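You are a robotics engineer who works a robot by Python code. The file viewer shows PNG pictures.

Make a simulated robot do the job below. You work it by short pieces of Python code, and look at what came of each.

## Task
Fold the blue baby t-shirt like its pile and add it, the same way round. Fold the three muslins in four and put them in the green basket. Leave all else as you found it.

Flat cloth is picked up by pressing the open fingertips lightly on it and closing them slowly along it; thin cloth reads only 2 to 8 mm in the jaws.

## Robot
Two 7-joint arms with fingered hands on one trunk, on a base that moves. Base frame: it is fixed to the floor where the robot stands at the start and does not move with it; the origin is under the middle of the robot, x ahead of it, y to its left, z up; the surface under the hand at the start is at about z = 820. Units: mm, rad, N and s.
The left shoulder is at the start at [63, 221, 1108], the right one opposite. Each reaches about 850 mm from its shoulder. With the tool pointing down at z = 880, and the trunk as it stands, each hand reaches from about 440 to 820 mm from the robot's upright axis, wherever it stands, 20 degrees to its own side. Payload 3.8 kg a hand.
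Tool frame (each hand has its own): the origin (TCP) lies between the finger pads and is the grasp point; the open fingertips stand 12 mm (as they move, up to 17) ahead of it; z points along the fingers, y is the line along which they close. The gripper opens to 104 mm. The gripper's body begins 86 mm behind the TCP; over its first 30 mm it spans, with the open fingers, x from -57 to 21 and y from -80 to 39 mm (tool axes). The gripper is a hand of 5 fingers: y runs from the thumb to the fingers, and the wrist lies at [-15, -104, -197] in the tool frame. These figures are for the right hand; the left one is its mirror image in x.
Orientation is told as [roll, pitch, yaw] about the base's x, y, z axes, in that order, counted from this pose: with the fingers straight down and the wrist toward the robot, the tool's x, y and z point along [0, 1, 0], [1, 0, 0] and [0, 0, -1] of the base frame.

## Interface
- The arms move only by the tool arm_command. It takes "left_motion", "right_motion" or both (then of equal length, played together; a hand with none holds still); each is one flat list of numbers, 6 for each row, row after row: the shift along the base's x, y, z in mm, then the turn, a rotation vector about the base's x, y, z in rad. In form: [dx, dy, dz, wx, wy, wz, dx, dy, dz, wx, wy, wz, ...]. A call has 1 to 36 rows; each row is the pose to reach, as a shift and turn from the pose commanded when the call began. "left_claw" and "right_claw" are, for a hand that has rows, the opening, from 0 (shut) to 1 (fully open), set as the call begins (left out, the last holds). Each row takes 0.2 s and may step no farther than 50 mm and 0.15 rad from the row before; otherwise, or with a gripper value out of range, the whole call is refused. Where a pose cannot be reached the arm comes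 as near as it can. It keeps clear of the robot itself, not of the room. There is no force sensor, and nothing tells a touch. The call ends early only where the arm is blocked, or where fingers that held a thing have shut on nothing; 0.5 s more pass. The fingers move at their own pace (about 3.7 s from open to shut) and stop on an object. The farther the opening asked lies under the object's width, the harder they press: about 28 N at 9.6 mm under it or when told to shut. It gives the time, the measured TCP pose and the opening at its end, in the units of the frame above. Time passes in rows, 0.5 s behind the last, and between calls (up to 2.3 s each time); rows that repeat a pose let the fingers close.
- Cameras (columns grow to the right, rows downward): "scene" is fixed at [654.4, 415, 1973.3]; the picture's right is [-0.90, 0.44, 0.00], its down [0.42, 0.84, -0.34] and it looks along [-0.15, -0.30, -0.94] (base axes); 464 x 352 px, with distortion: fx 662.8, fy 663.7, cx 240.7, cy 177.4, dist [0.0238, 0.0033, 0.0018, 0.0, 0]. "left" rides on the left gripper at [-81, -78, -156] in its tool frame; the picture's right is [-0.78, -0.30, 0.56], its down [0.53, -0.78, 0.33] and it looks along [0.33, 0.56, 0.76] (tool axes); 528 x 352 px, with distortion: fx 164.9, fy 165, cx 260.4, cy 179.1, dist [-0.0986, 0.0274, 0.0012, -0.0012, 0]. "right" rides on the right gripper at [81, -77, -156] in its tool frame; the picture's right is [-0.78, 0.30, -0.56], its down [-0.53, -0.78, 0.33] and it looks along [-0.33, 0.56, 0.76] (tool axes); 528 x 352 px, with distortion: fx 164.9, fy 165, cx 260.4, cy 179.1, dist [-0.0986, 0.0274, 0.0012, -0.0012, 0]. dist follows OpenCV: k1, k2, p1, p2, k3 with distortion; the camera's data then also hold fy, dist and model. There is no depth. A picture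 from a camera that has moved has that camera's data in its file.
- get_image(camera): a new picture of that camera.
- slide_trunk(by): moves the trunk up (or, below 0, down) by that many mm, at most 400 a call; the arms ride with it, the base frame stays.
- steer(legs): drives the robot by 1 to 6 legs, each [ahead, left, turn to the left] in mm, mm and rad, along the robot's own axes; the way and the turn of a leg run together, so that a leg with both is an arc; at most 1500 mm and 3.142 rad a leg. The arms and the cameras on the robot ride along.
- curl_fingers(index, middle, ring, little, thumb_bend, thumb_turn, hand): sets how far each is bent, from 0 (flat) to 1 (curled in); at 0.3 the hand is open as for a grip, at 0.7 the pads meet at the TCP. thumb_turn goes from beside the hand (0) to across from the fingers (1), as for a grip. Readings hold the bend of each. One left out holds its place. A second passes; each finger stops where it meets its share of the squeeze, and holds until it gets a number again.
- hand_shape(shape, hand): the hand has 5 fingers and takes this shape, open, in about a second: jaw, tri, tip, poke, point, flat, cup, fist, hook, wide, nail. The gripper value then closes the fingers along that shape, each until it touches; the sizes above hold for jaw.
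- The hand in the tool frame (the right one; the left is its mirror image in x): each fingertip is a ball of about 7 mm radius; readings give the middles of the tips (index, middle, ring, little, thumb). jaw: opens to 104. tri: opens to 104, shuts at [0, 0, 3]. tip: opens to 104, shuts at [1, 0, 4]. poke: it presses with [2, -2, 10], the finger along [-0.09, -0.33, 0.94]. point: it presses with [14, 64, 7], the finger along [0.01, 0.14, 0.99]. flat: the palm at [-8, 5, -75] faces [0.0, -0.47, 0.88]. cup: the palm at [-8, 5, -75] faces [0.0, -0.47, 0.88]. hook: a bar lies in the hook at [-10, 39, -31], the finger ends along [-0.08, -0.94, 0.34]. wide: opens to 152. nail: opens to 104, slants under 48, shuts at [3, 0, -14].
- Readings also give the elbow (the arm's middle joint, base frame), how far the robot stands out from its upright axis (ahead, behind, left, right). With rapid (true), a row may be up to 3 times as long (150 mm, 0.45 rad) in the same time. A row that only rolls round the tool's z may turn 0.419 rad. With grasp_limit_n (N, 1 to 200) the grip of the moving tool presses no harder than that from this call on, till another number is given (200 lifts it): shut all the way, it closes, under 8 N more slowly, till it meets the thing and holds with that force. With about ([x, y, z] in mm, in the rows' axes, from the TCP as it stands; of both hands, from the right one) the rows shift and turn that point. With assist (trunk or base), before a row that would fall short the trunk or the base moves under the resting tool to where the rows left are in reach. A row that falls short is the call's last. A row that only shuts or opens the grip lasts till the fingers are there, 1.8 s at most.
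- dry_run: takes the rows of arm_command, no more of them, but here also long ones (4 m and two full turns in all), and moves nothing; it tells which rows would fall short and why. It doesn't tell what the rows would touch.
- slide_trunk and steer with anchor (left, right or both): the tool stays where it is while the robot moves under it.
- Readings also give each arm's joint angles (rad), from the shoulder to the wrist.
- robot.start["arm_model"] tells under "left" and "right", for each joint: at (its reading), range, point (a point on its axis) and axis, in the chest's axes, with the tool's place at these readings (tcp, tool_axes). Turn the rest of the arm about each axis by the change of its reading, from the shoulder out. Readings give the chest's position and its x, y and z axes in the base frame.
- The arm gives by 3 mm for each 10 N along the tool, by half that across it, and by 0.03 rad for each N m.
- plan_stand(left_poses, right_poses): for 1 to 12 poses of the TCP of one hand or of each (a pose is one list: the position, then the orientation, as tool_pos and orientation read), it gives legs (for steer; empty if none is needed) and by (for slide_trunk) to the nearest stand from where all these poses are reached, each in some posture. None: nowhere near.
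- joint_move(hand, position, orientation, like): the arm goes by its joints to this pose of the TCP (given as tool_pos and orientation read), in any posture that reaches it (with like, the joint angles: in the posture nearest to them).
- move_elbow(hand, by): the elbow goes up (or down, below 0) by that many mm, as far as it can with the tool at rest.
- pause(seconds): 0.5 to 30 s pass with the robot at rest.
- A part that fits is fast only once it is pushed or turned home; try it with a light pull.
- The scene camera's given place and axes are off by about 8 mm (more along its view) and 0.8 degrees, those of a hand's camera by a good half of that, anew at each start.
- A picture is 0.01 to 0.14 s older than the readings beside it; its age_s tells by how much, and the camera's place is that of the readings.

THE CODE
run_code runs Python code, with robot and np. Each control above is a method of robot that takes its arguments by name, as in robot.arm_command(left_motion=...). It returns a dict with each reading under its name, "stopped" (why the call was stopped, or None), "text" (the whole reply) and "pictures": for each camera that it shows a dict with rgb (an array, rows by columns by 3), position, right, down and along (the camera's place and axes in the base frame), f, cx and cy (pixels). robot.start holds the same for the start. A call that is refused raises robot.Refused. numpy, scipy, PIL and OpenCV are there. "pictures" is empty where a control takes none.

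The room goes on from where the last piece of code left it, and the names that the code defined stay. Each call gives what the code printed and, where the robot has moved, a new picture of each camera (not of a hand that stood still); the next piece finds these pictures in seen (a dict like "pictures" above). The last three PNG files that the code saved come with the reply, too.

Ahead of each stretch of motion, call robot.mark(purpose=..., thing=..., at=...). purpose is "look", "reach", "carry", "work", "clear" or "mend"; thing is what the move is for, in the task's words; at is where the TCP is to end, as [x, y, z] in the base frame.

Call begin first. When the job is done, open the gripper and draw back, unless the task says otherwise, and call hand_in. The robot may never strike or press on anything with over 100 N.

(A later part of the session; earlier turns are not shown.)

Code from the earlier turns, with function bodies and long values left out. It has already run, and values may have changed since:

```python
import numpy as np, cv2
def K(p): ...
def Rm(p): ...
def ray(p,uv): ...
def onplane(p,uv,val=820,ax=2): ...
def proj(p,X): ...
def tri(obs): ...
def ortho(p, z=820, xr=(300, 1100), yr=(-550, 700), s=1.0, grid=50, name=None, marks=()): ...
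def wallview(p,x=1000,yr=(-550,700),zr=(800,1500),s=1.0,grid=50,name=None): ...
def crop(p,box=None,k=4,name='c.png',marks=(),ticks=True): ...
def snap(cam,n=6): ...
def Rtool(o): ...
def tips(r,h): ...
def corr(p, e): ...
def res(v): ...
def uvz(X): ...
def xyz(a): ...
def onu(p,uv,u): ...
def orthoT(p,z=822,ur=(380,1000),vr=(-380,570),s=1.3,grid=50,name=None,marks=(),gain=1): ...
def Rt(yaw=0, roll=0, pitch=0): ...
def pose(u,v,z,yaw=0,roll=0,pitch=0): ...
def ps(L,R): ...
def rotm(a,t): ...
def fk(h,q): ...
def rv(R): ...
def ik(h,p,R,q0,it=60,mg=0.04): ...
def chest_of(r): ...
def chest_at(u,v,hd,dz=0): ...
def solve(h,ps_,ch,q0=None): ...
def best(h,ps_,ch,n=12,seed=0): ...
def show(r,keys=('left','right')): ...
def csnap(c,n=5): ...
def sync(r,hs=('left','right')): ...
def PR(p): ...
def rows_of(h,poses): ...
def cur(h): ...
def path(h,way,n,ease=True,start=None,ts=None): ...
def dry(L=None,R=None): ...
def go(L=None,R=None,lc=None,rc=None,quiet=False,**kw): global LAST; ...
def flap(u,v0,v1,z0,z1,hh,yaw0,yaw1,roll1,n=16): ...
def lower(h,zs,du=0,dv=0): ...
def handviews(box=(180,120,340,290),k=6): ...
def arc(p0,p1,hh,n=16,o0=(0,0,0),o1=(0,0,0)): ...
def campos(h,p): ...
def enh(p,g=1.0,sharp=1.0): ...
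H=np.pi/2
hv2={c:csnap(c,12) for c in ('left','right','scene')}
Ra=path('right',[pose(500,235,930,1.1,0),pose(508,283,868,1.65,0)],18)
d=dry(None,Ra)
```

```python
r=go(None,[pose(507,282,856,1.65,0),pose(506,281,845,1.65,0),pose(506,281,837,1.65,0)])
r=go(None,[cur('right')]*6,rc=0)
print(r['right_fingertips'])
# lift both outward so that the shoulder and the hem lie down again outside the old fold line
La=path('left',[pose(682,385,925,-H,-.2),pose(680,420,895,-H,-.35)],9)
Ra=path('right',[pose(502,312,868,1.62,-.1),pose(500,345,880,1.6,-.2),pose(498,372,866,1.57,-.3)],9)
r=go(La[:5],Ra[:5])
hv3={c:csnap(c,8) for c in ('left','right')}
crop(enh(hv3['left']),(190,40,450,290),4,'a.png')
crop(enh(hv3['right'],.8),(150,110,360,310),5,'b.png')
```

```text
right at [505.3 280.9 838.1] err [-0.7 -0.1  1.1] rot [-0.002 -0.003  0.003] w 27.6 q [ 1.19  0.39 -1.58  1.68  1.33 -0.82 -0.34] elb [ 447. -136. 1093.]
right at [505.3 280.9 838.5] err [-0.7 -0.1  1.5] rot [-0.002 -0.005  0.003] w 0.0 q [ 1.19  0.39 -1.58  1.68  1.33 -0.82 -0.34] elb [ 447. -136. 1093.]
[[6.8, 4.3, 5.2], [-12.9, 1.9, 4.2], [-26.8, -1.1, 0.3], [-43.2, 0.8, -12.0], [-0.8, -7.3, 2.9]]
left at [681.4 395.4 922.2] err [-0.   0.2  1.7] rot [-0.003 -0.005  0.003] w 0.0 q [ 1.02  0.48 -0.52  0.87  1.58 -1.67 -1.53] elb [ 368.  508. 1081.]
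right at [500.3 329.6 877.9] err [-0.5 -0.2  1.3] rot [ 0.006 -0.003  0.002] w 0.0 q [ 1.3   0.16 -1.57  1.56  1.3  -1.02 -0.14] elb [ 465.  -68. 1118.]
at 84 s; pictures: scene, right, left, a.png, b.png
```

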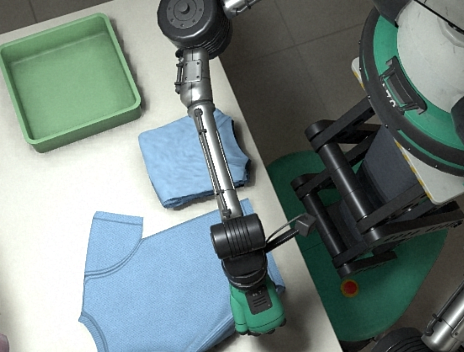

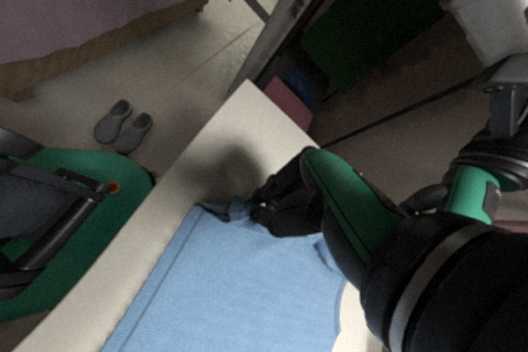

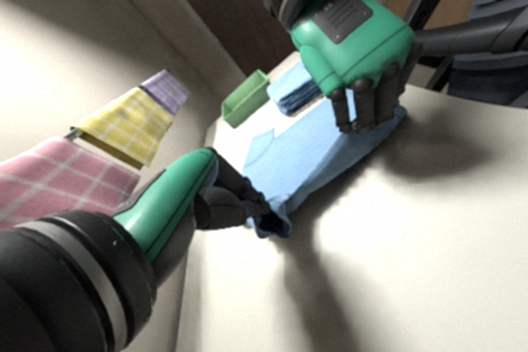

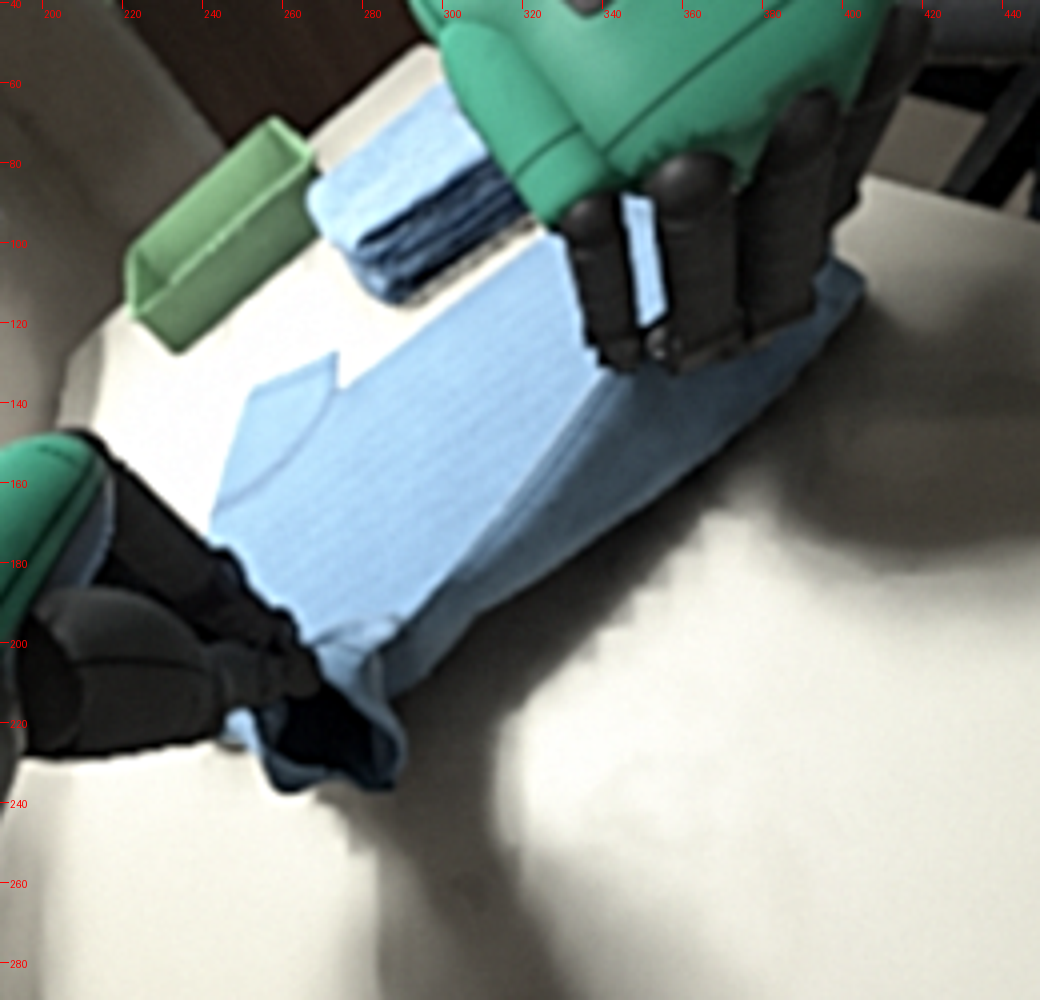

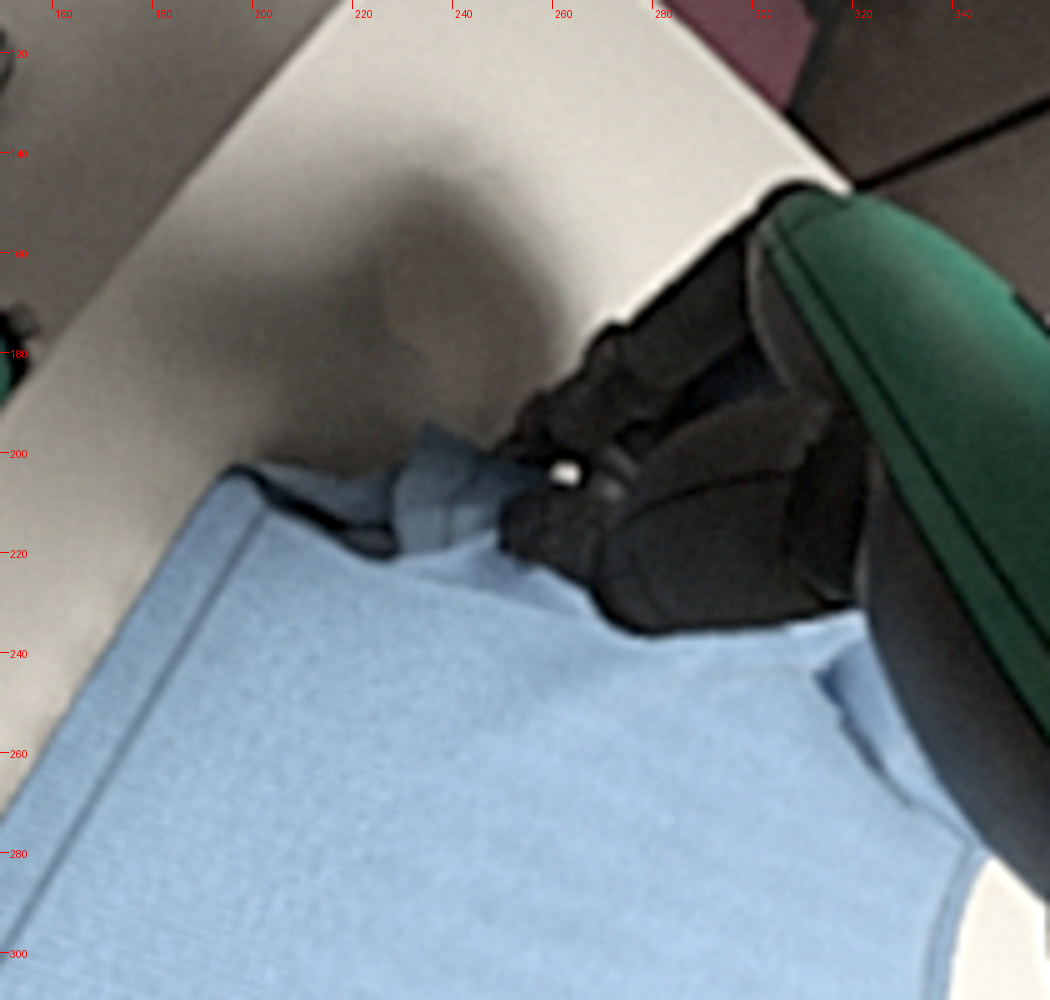

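```python
La=path('left',[pose(678,432,898,-H,-.35),pose(675,456,862,-H,-.5)],8)
Ra=path('right',[pose(494,364,872,1.6,-.3),pose(490,388,848,1.57,-.5)],8)
d=dry(La,Ra)
if 'every row' in d['text']:
    r=go(La,Ra)
    hv3={c:csnap(c,8) for c in ('left','right','scene')}
    crop(enh(hv3['left']),(190,40,450,290),4,'a.png')
    crop(enh(hv3['right'],.8),(150,110,360,310),5,'b.png')
    orthoT(hv3['scene'],z=823,ur=(400,840),vr=(20,440),s=2.2,name='c.png',grid=25)
```

```text
left hand would fall short: row 6, 7, 8 (row 6: the arm is stretched; short by 13.0 mm and 0.035 rad; the last pose is in reach with the trunk moved by -150.0 mm; with assist the robot looks for a place from which the rows are in reach)
left fingertips at the last pose, as now bent (base frame): [[706.0, 392.0, 861.0], [728.0, 382.0, 860.0], [741.0, 391.0, 863.0], [757.0, 392.0, 875.0], [715.0, 388.0, 863.0]]
right fingertips at the last pose, as now bent (base frame): [[516.0, 344.0, 842.0], [536.0, 339.0, 845.0], [550.0, 338.0, 850.0], [566.0, 344.0, 859.0], [523.0, 334.0, 850.0]]
at 88 s; pictures: scene
```

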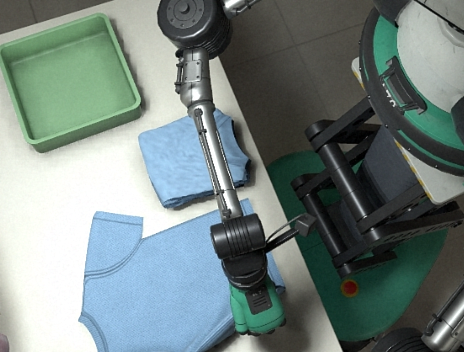

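```python
La=path('left',[pose(678,432,898,-1.5,-.25,-.12),pose(675,456,862,-1.45,-.35,-.22)],8)
d=dry(La,Ra)
if 'every row' in d['text']:
    r=go(La,Ra)
    hv3={c:csnap(c,8) for c in ('left','right','scene')}
    crop(enh(hv3['left']),(190,40,450,290),4,'a.png')
    crop(enh(hv3['right'],.8),(150,110,360,310),5,'b.png')
    orthoT(hv3['scene'],z=823,ur=(400,840),vr=(20,440),s=2.2,name='c.png',grid=25)
```

```text
every row is in reach
left fingertips at the last pose, as now bent (base frame): [[707.0, 391.0, 859.0], [730.0, 386.0, 862.0], [741.0, 396.0, 868.0], [754.0, 399.0, 882.0], [716.0, 389.0, 863.0]]
right fingertips at the last pose, as now bent (base frame): [[516.0, 344.0, 842.0], [536.0, 339.0, 845.0], [550.0, 338.0, 850.0], [566.0, 344.0, 859.0], [523.0, 334.0, 850.0]]
left at [674.6 456.4 863.9] err [-0.4  0.4  1.9] rot [-0.008 -0.003  0.001] w 0.0 q [ 0.78  0.58 -0.34  0.89  1.7  -1.49 -1.76] elb [ 318.  534. 1043.]
right at [489.2 387.5 849.2] err [-0.8 -0.5  1.2] rot [ 0.006 -0.002  0.001] w 0.0 q [ 1.31 -0.34 -1.63  0.96  1.3  -1.29 -0.16] elb [ 426.   73. 1125.]
at 107 s; pictures: scene, right, left, a.png, b.png, c.png
```

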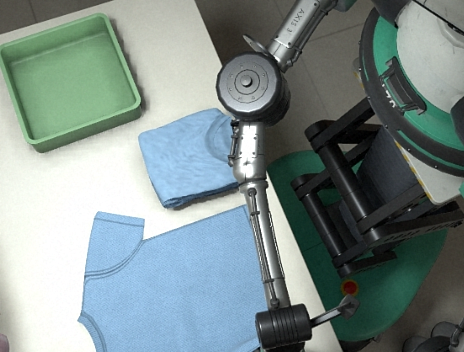

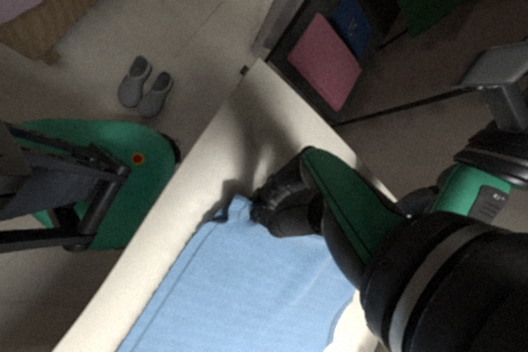

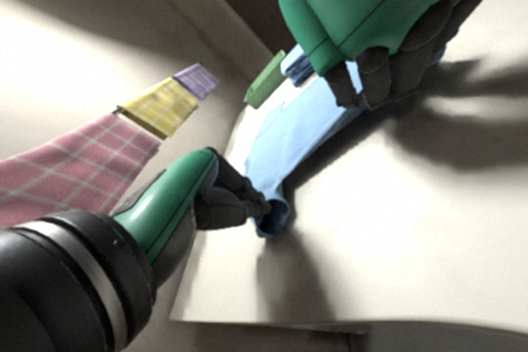

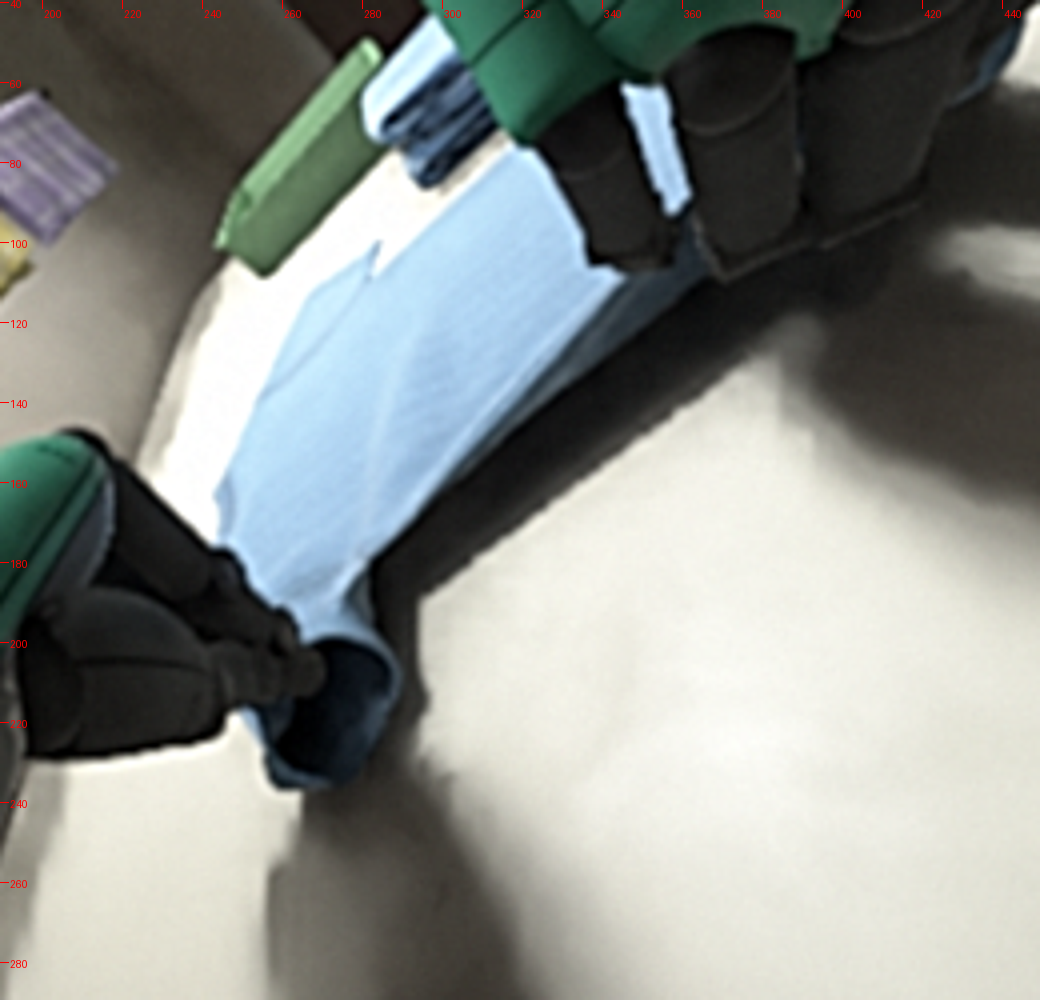

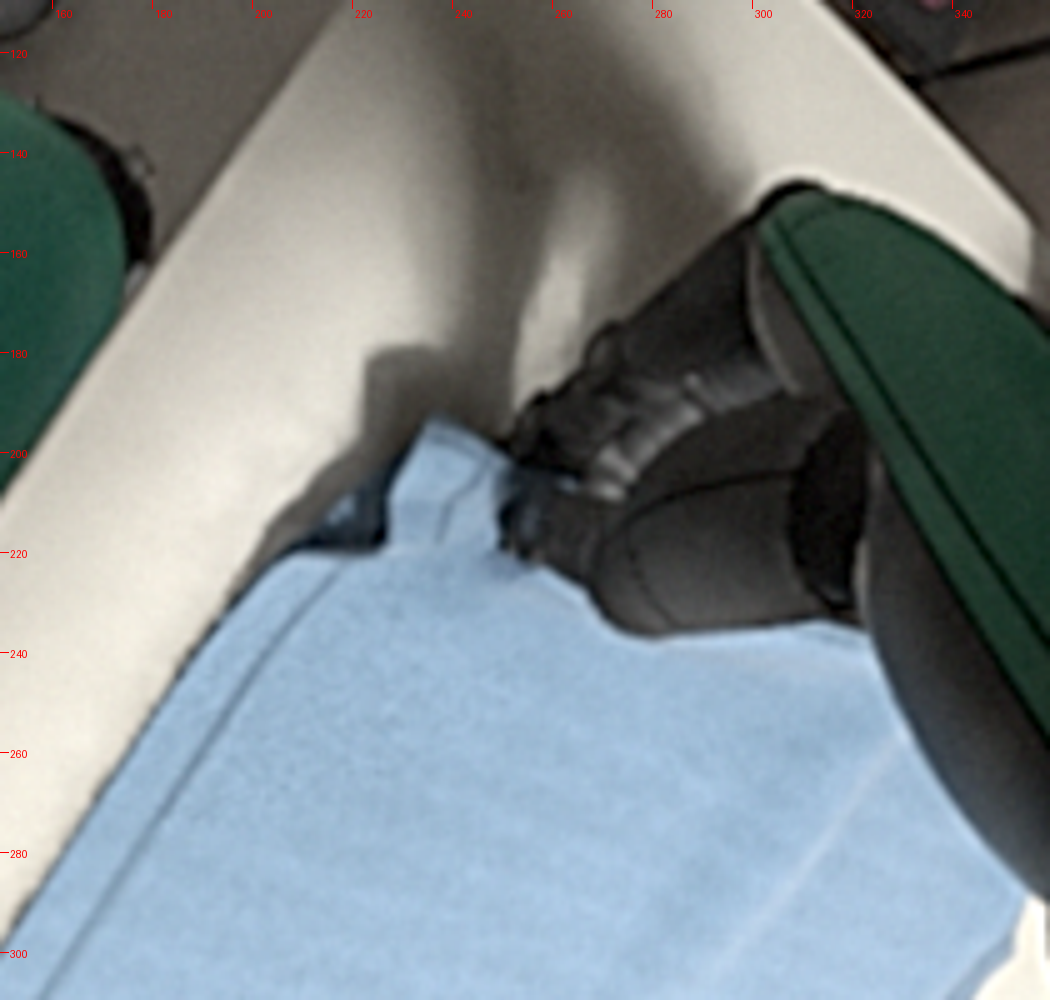

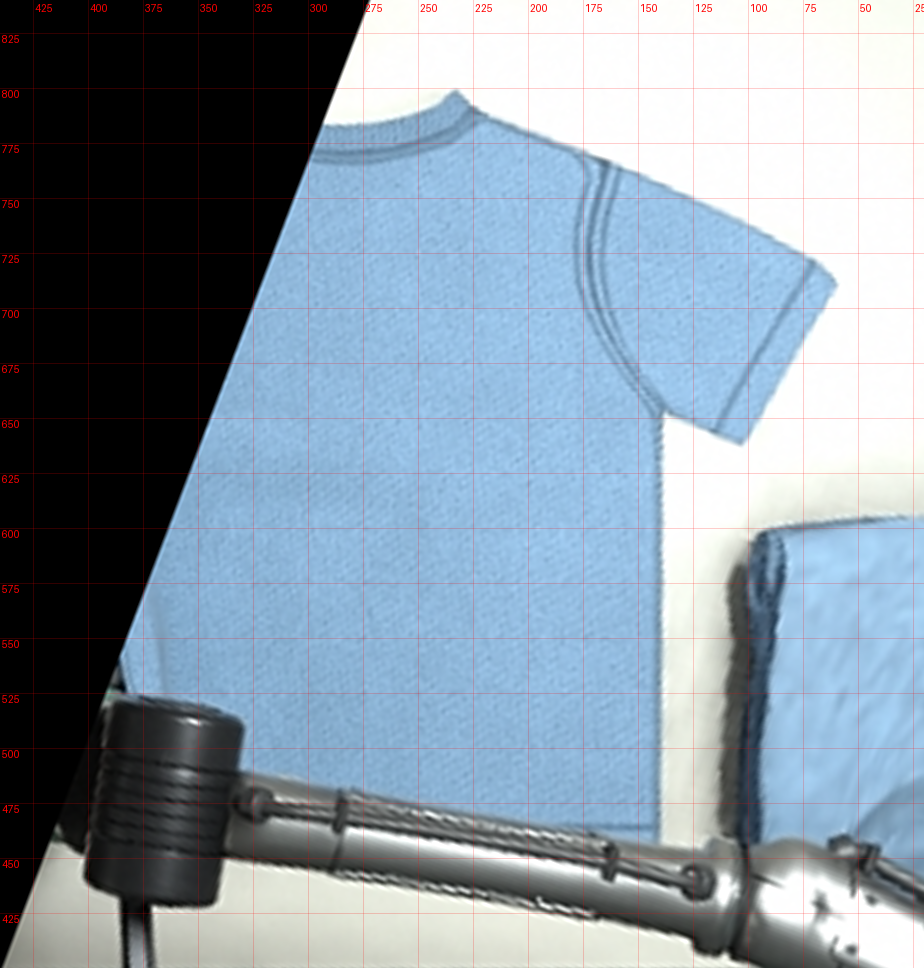

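```python
robot.mark(purpose='work',thing='blue baby t-shirt, fold the left side in',at=[float(a) for a in xyz([678,255,848])])
La=path('left',[pose(677,425,905,-1.5,-.2,-.15),pose(678,350,936,-H,.15,0),pose(678,292,905,-H,.55,0),pose(678,268,858,-H,.8,0)],16)
Ra=path('right',[pose(490,372,864,H,-.3),pose(490,347,871,H,0),pose(490,331,862,H,.3),pose(490,324,848,H,.5)],16,ts=[.22,.52,.8,1])
d=dry(La,Ra)
if 'every row' in d['text']:
    r=go(La,Ra)
    hv3={c:csnap(c,8) for c in ('left','right','scene')}
    crop(enh(hv3['left']),(190,40,450,290),4,'a.png')
    crop(enh(hv3['right'],.8),(150,110,360,310),5,'b.png')
    orthoT(hv3['scene'],z=828,ur=(400,840),vr=(20,440),s=2.2,name='c.png',grid=25)
```

```text
every row is in reach
left fingertips at the last pose, as now bent (base frame): [[693.0, 208.0, 858.0], [714.0, 204.0, 850.0], [727.0, 203.0, 860.0], [741.0, 191.0, 867.0], [701.0, 203.0, 855.0]]
right fingertips at the last pose, as now bent (base frame): [[511.0, 285.0, 847.0], [530.0, 279.0, 846.0], [544.0, 274.0, 849.0], [559.0, 269.0, 860.0], [518.0, 273.0, 843.0]]
left at [677.9 268.1 859.9] err [-0.1  0.1  1.9] rot [-0.006  0.001 -0.   ] w 0.0 q [ 1.18  0.05 -1.15  0.89  0.86 -1.64 -0.93] elb [ 417.  379. 1096.]
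right at [489.6 324.2 848.8] err [-0.4  0.2  0.8] rot [ 0.003 -0.005 -0.001] w 0.0 q [ 0.91  0.5  -1.45  1.71  1.58 -0.37 -0.75] elb [ 401. -169. 1037.]
at 127 s; pictures: scene, right, left, a.png, b.png, c.png
```

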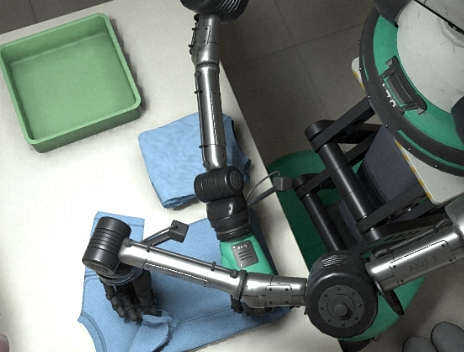

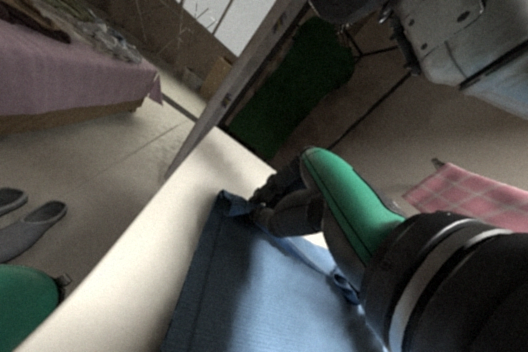

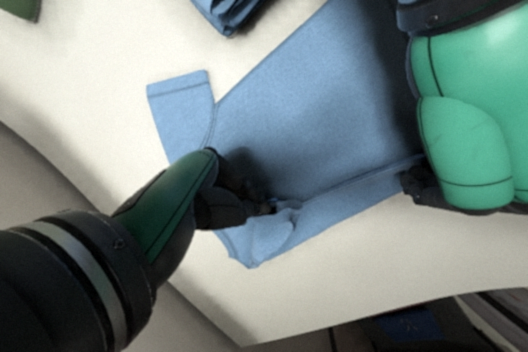

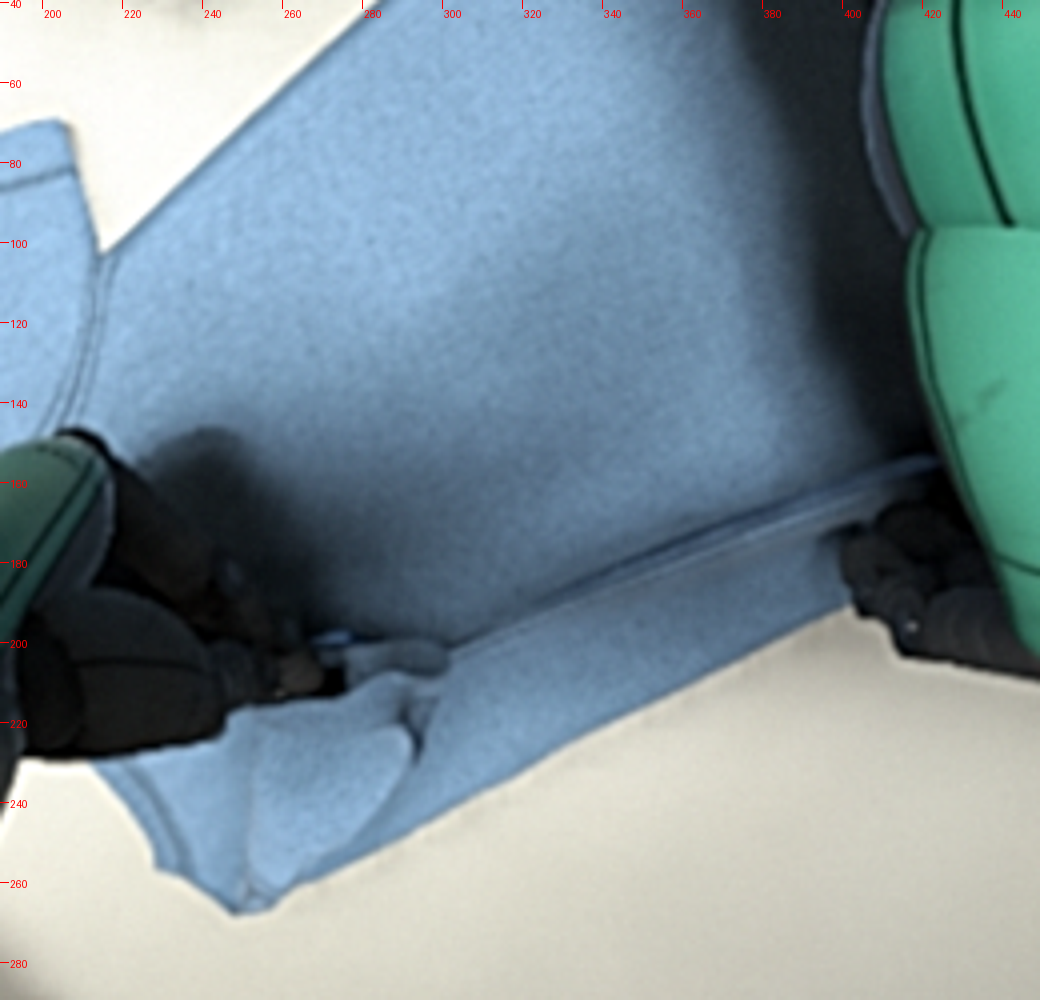

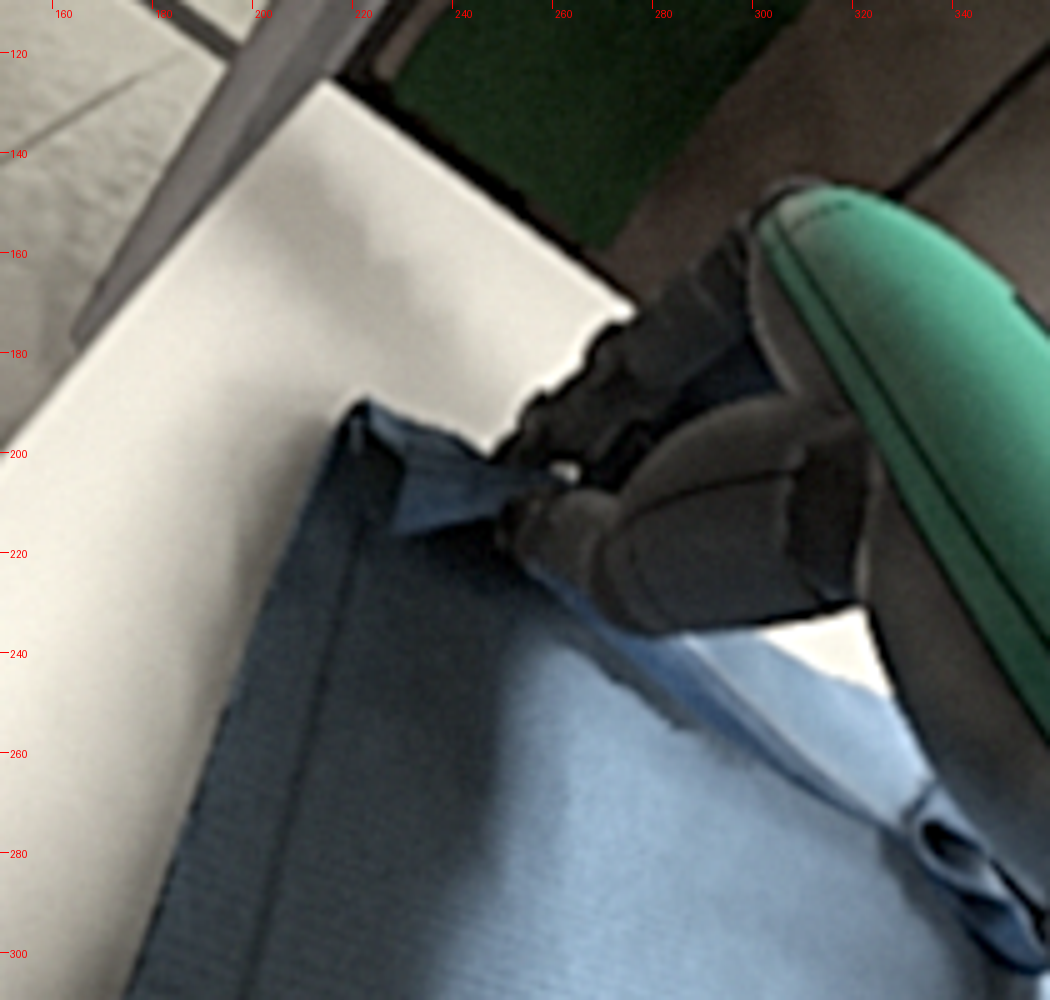

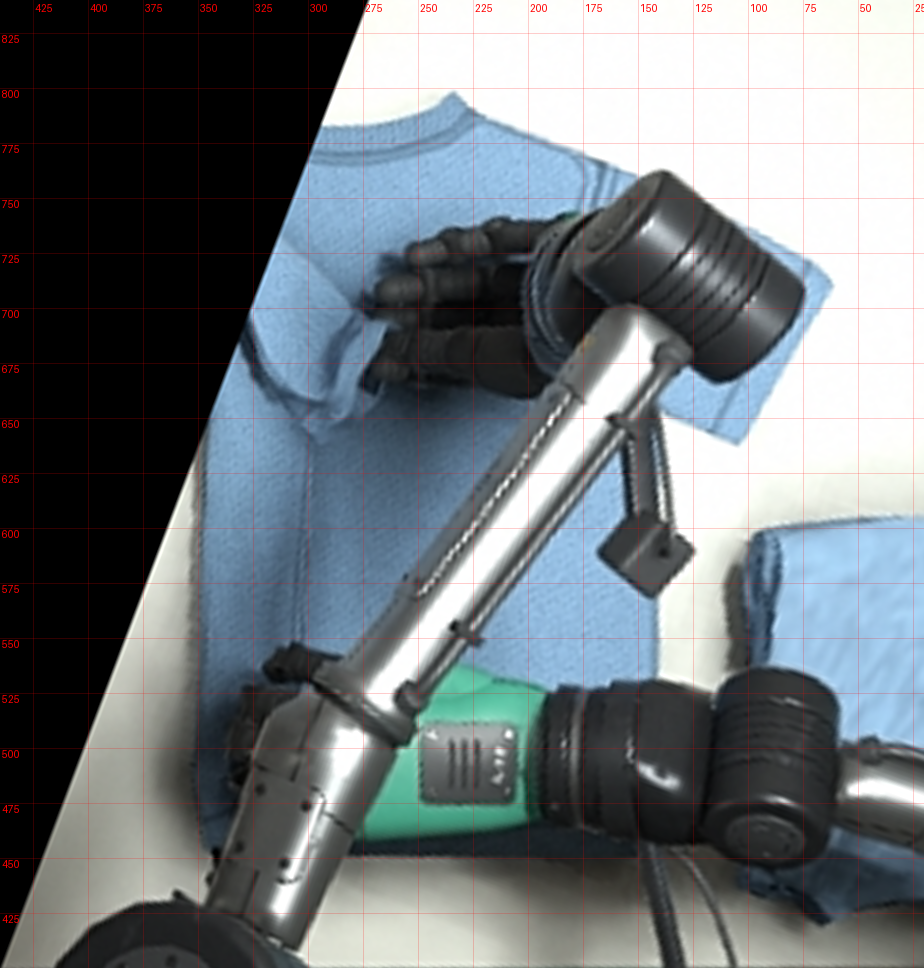

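```python
orthoT(enh(hv3['left']),z=830,ur=(480,840),vr=(100,440),s=3,name='a.png',grid=25)
crop(enh(hv3['right'],.8),(310,240,400,340),10,'b.png')
```

```text
at 127 s; pictures: a.png, b.png
```

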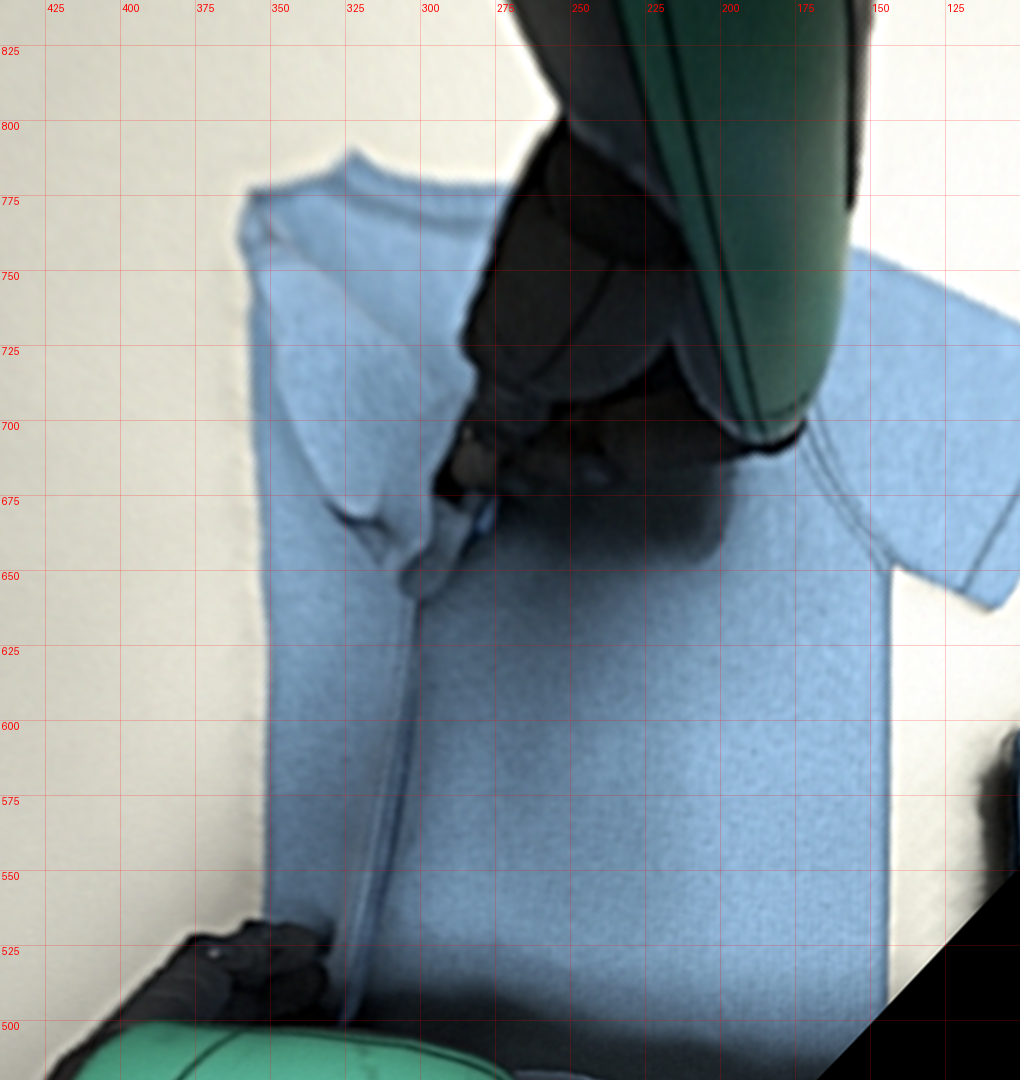

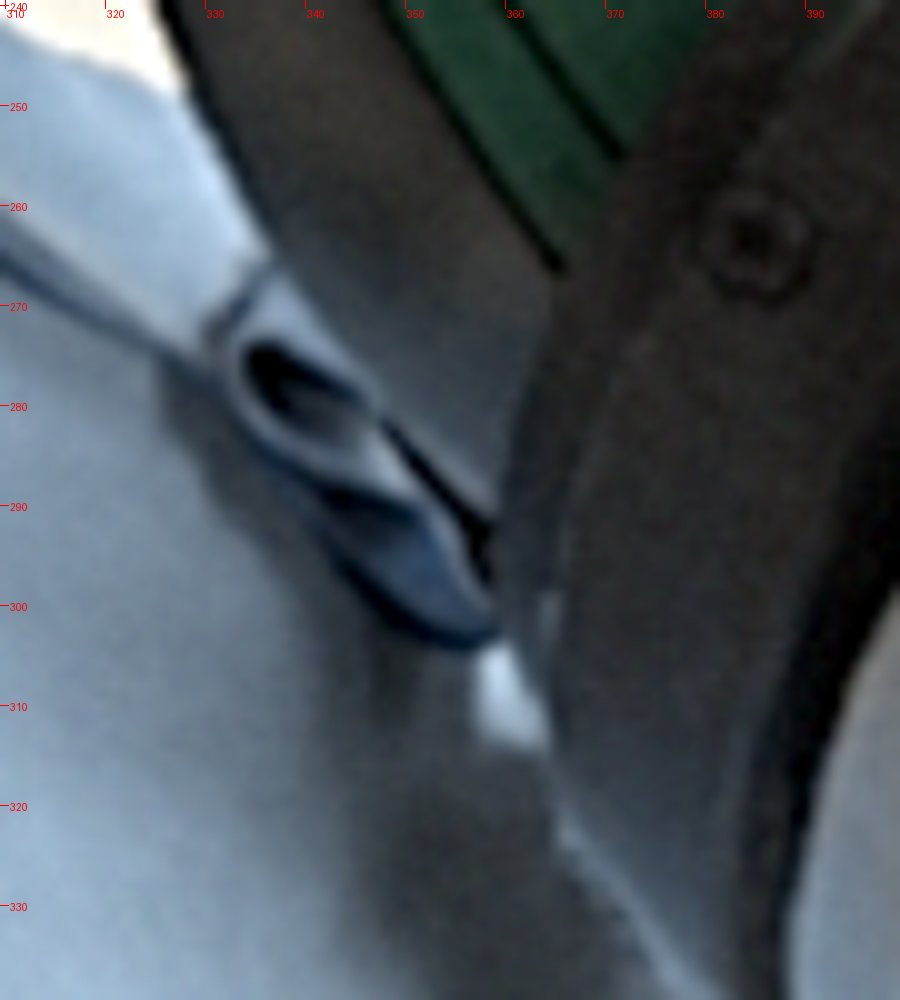

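```python
La=path('left',[pose(681,243,850,-H,.9,0)],5)
Ra=path('right',[pose(490,321,843,H,.55)],5)
r=go(La,Ra)
hv3={c:csnap(c,8) for c in ('left','right','scene')}
orthoT(enh(hv3['left']),z=830,ur=(480,840),vr=(100,440),s=3,name='a.png',grid=25)
crop(enh(hv3['right'],.8),(170,150,400,350),4,'b.png')
orthoT(enh(hv3['scene']),z=828,ur=(400,840),vr=(20,440),s=2.2,name='c.png',grid=25)
```

```text
left at [680.5 243.1 851.9] err [-0.5  0.1  1.9] rot [-0.006 -0.003 -0.006] w 0.0 q [ 1.25 -0.1  -1.32  0.67  0.91 -1.59 -0.91] elb [ 422.  332. 1114.]
right at [489.5 320.6 843.9] err [-0.5 -0.4  0.9] rot [-0.003 -0.007 -0.   ] w 0.0 q [ 0.83  0.5  -1.4   1.7   1.7  -0.37 -0.94] elb [ 387. -173. 1025.]
at 138 s; pictures: scene, right, left, a.png, b.png, c.png
```

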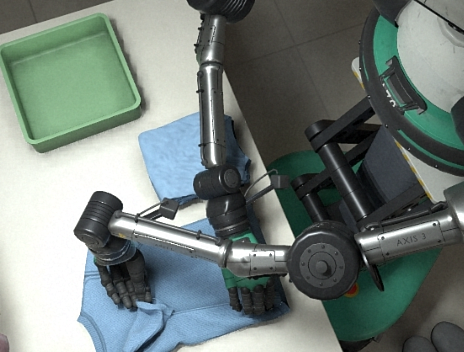

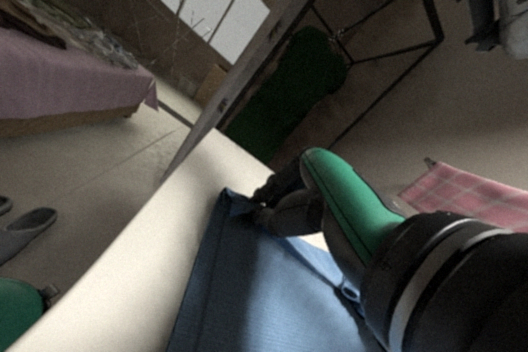

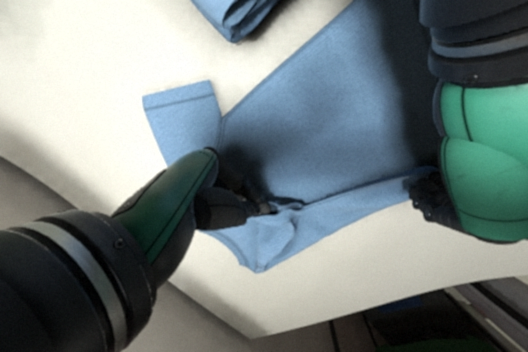

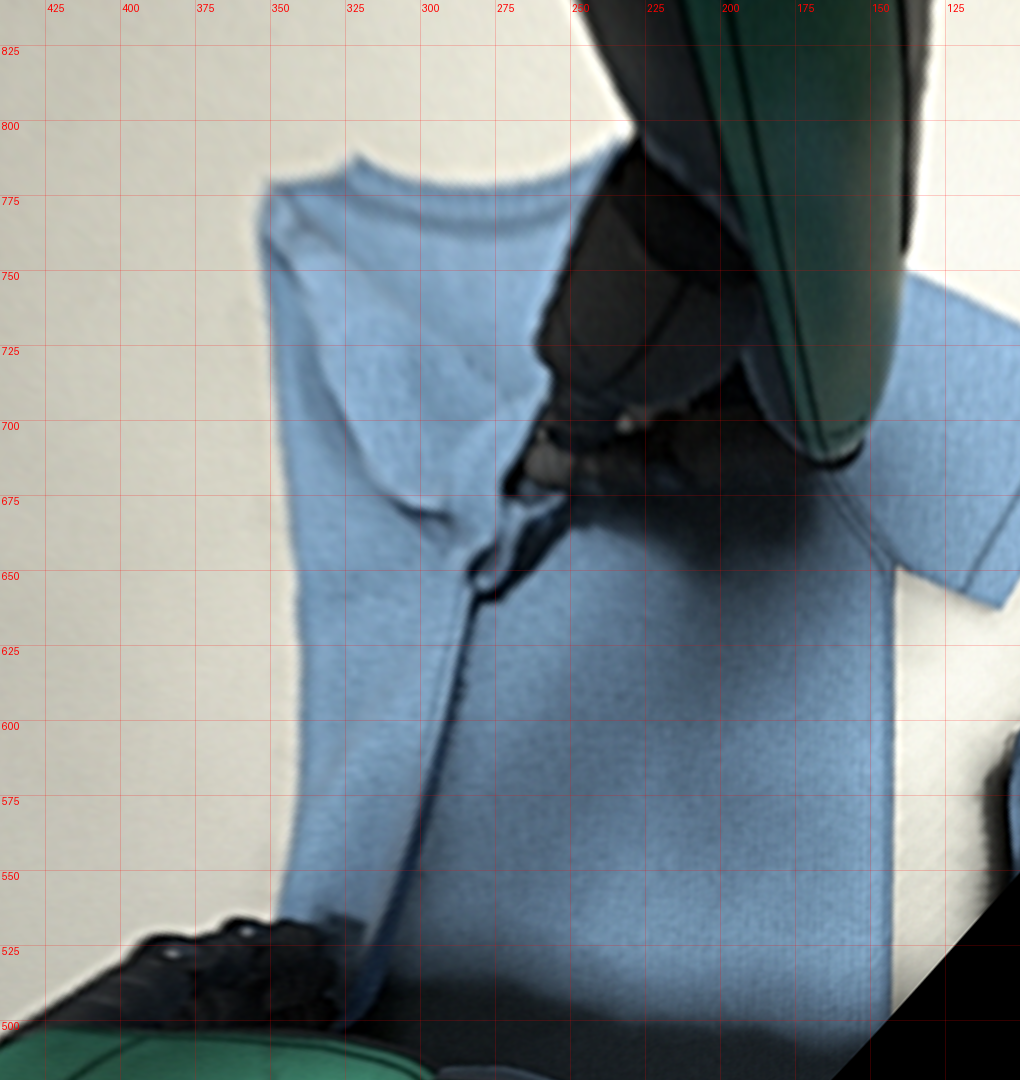

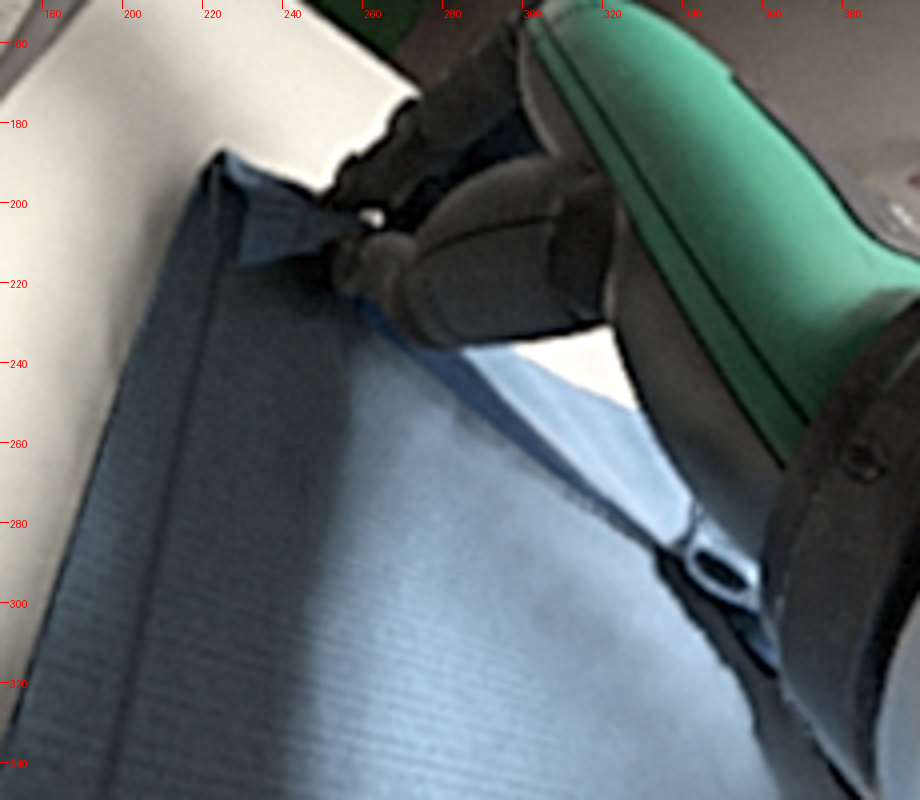

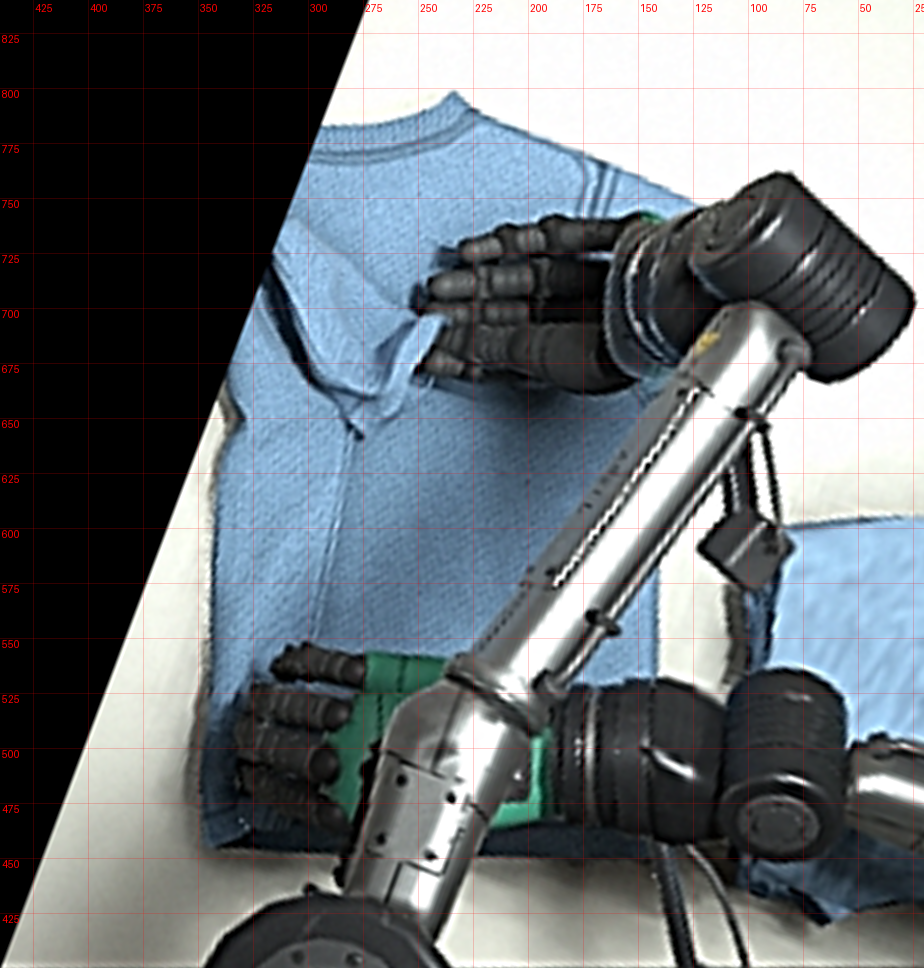

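```python
robot.mark(purpose='clear',thing='blue baby t-shirt, left side',at=[float(a) for a in xyz([640,270,960])])
L1=[pose(681,243,851,-H,.9),pose(681,242,853,-H,.9),pose(681,239,856,-H,.9),pose(681,232,859,-H,.88),pose(681,220,866,-H,.82)]
R1=[pose(490,321,843,H,.55),pose(490,320,844,H,.55),pose(490,317,845,H,.55),pose(490,309,847,H,.53),pose(490,297,851,H,.5)]
L2=path('left',[pose(676,212,905,-H,.6),pose(620,270,975,-1.45,.1)],12,start=L1[-1])
R2=path('right',[pose(490,270,885,H,.4),pose(520,130,960,1.5,.2),pose(570,70,965,1.45,.1)],12,start=R1[-1])
d=dry(L1+L2,R1+R2)
if 'every row' in d['text']:
    r=go(L1+L2,R1+R2,lc=.22,rc=.22)
    hv={c:csnap(c,8) for c in ('left','right','scene')}
    for c,n in (('left','a.png'),('right','b.png'),('scene','c.png')): orthoT(enh(hv[c]),z=828,ur=(400,840),vr=(20,440),s=2.2,name=n,grid=25)
```

```text
every row is in reach
left fingertips at the last pose, as now bent (base frame): [[635.0, 213.0, 974.0], [657.0, 207.0, 969.0], [670.0, 214.0, 977.0], [685.0, 210.0, 989.0], [644.0, 208.0, 975.0]]
right fingertips at the last pose, as now bent (base frame): [[568.0, 24.0, 962.0], [586.0, 16.0, 962.0], [600.0, 11.0, 966.0], [616.0, 8.0, 978.0], [573.0, 12.0, 963.0]]
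left at [619.9 270.5 977.2] err [-0.1  0.5  2.2] rot [-0.003 -0.004 -0.002] w 22.6 q [ 1.12  0.64 -0.96  1.61  1.51 -1.43 -0.74] elb [ 359.  540. 1105.]
right at [569.6  69.  965.9] err [-0.4 -1.   0.9] rot [ 0.005 -0.006  0.002] w 24.9 q [ 1.24  1.1  -1.3   2.    1.79 -0.92 -0.64] elb [ 358. -308. 1160.]
at 142 s; pictures: scene, right, left, a.png, b.png, c.png
```

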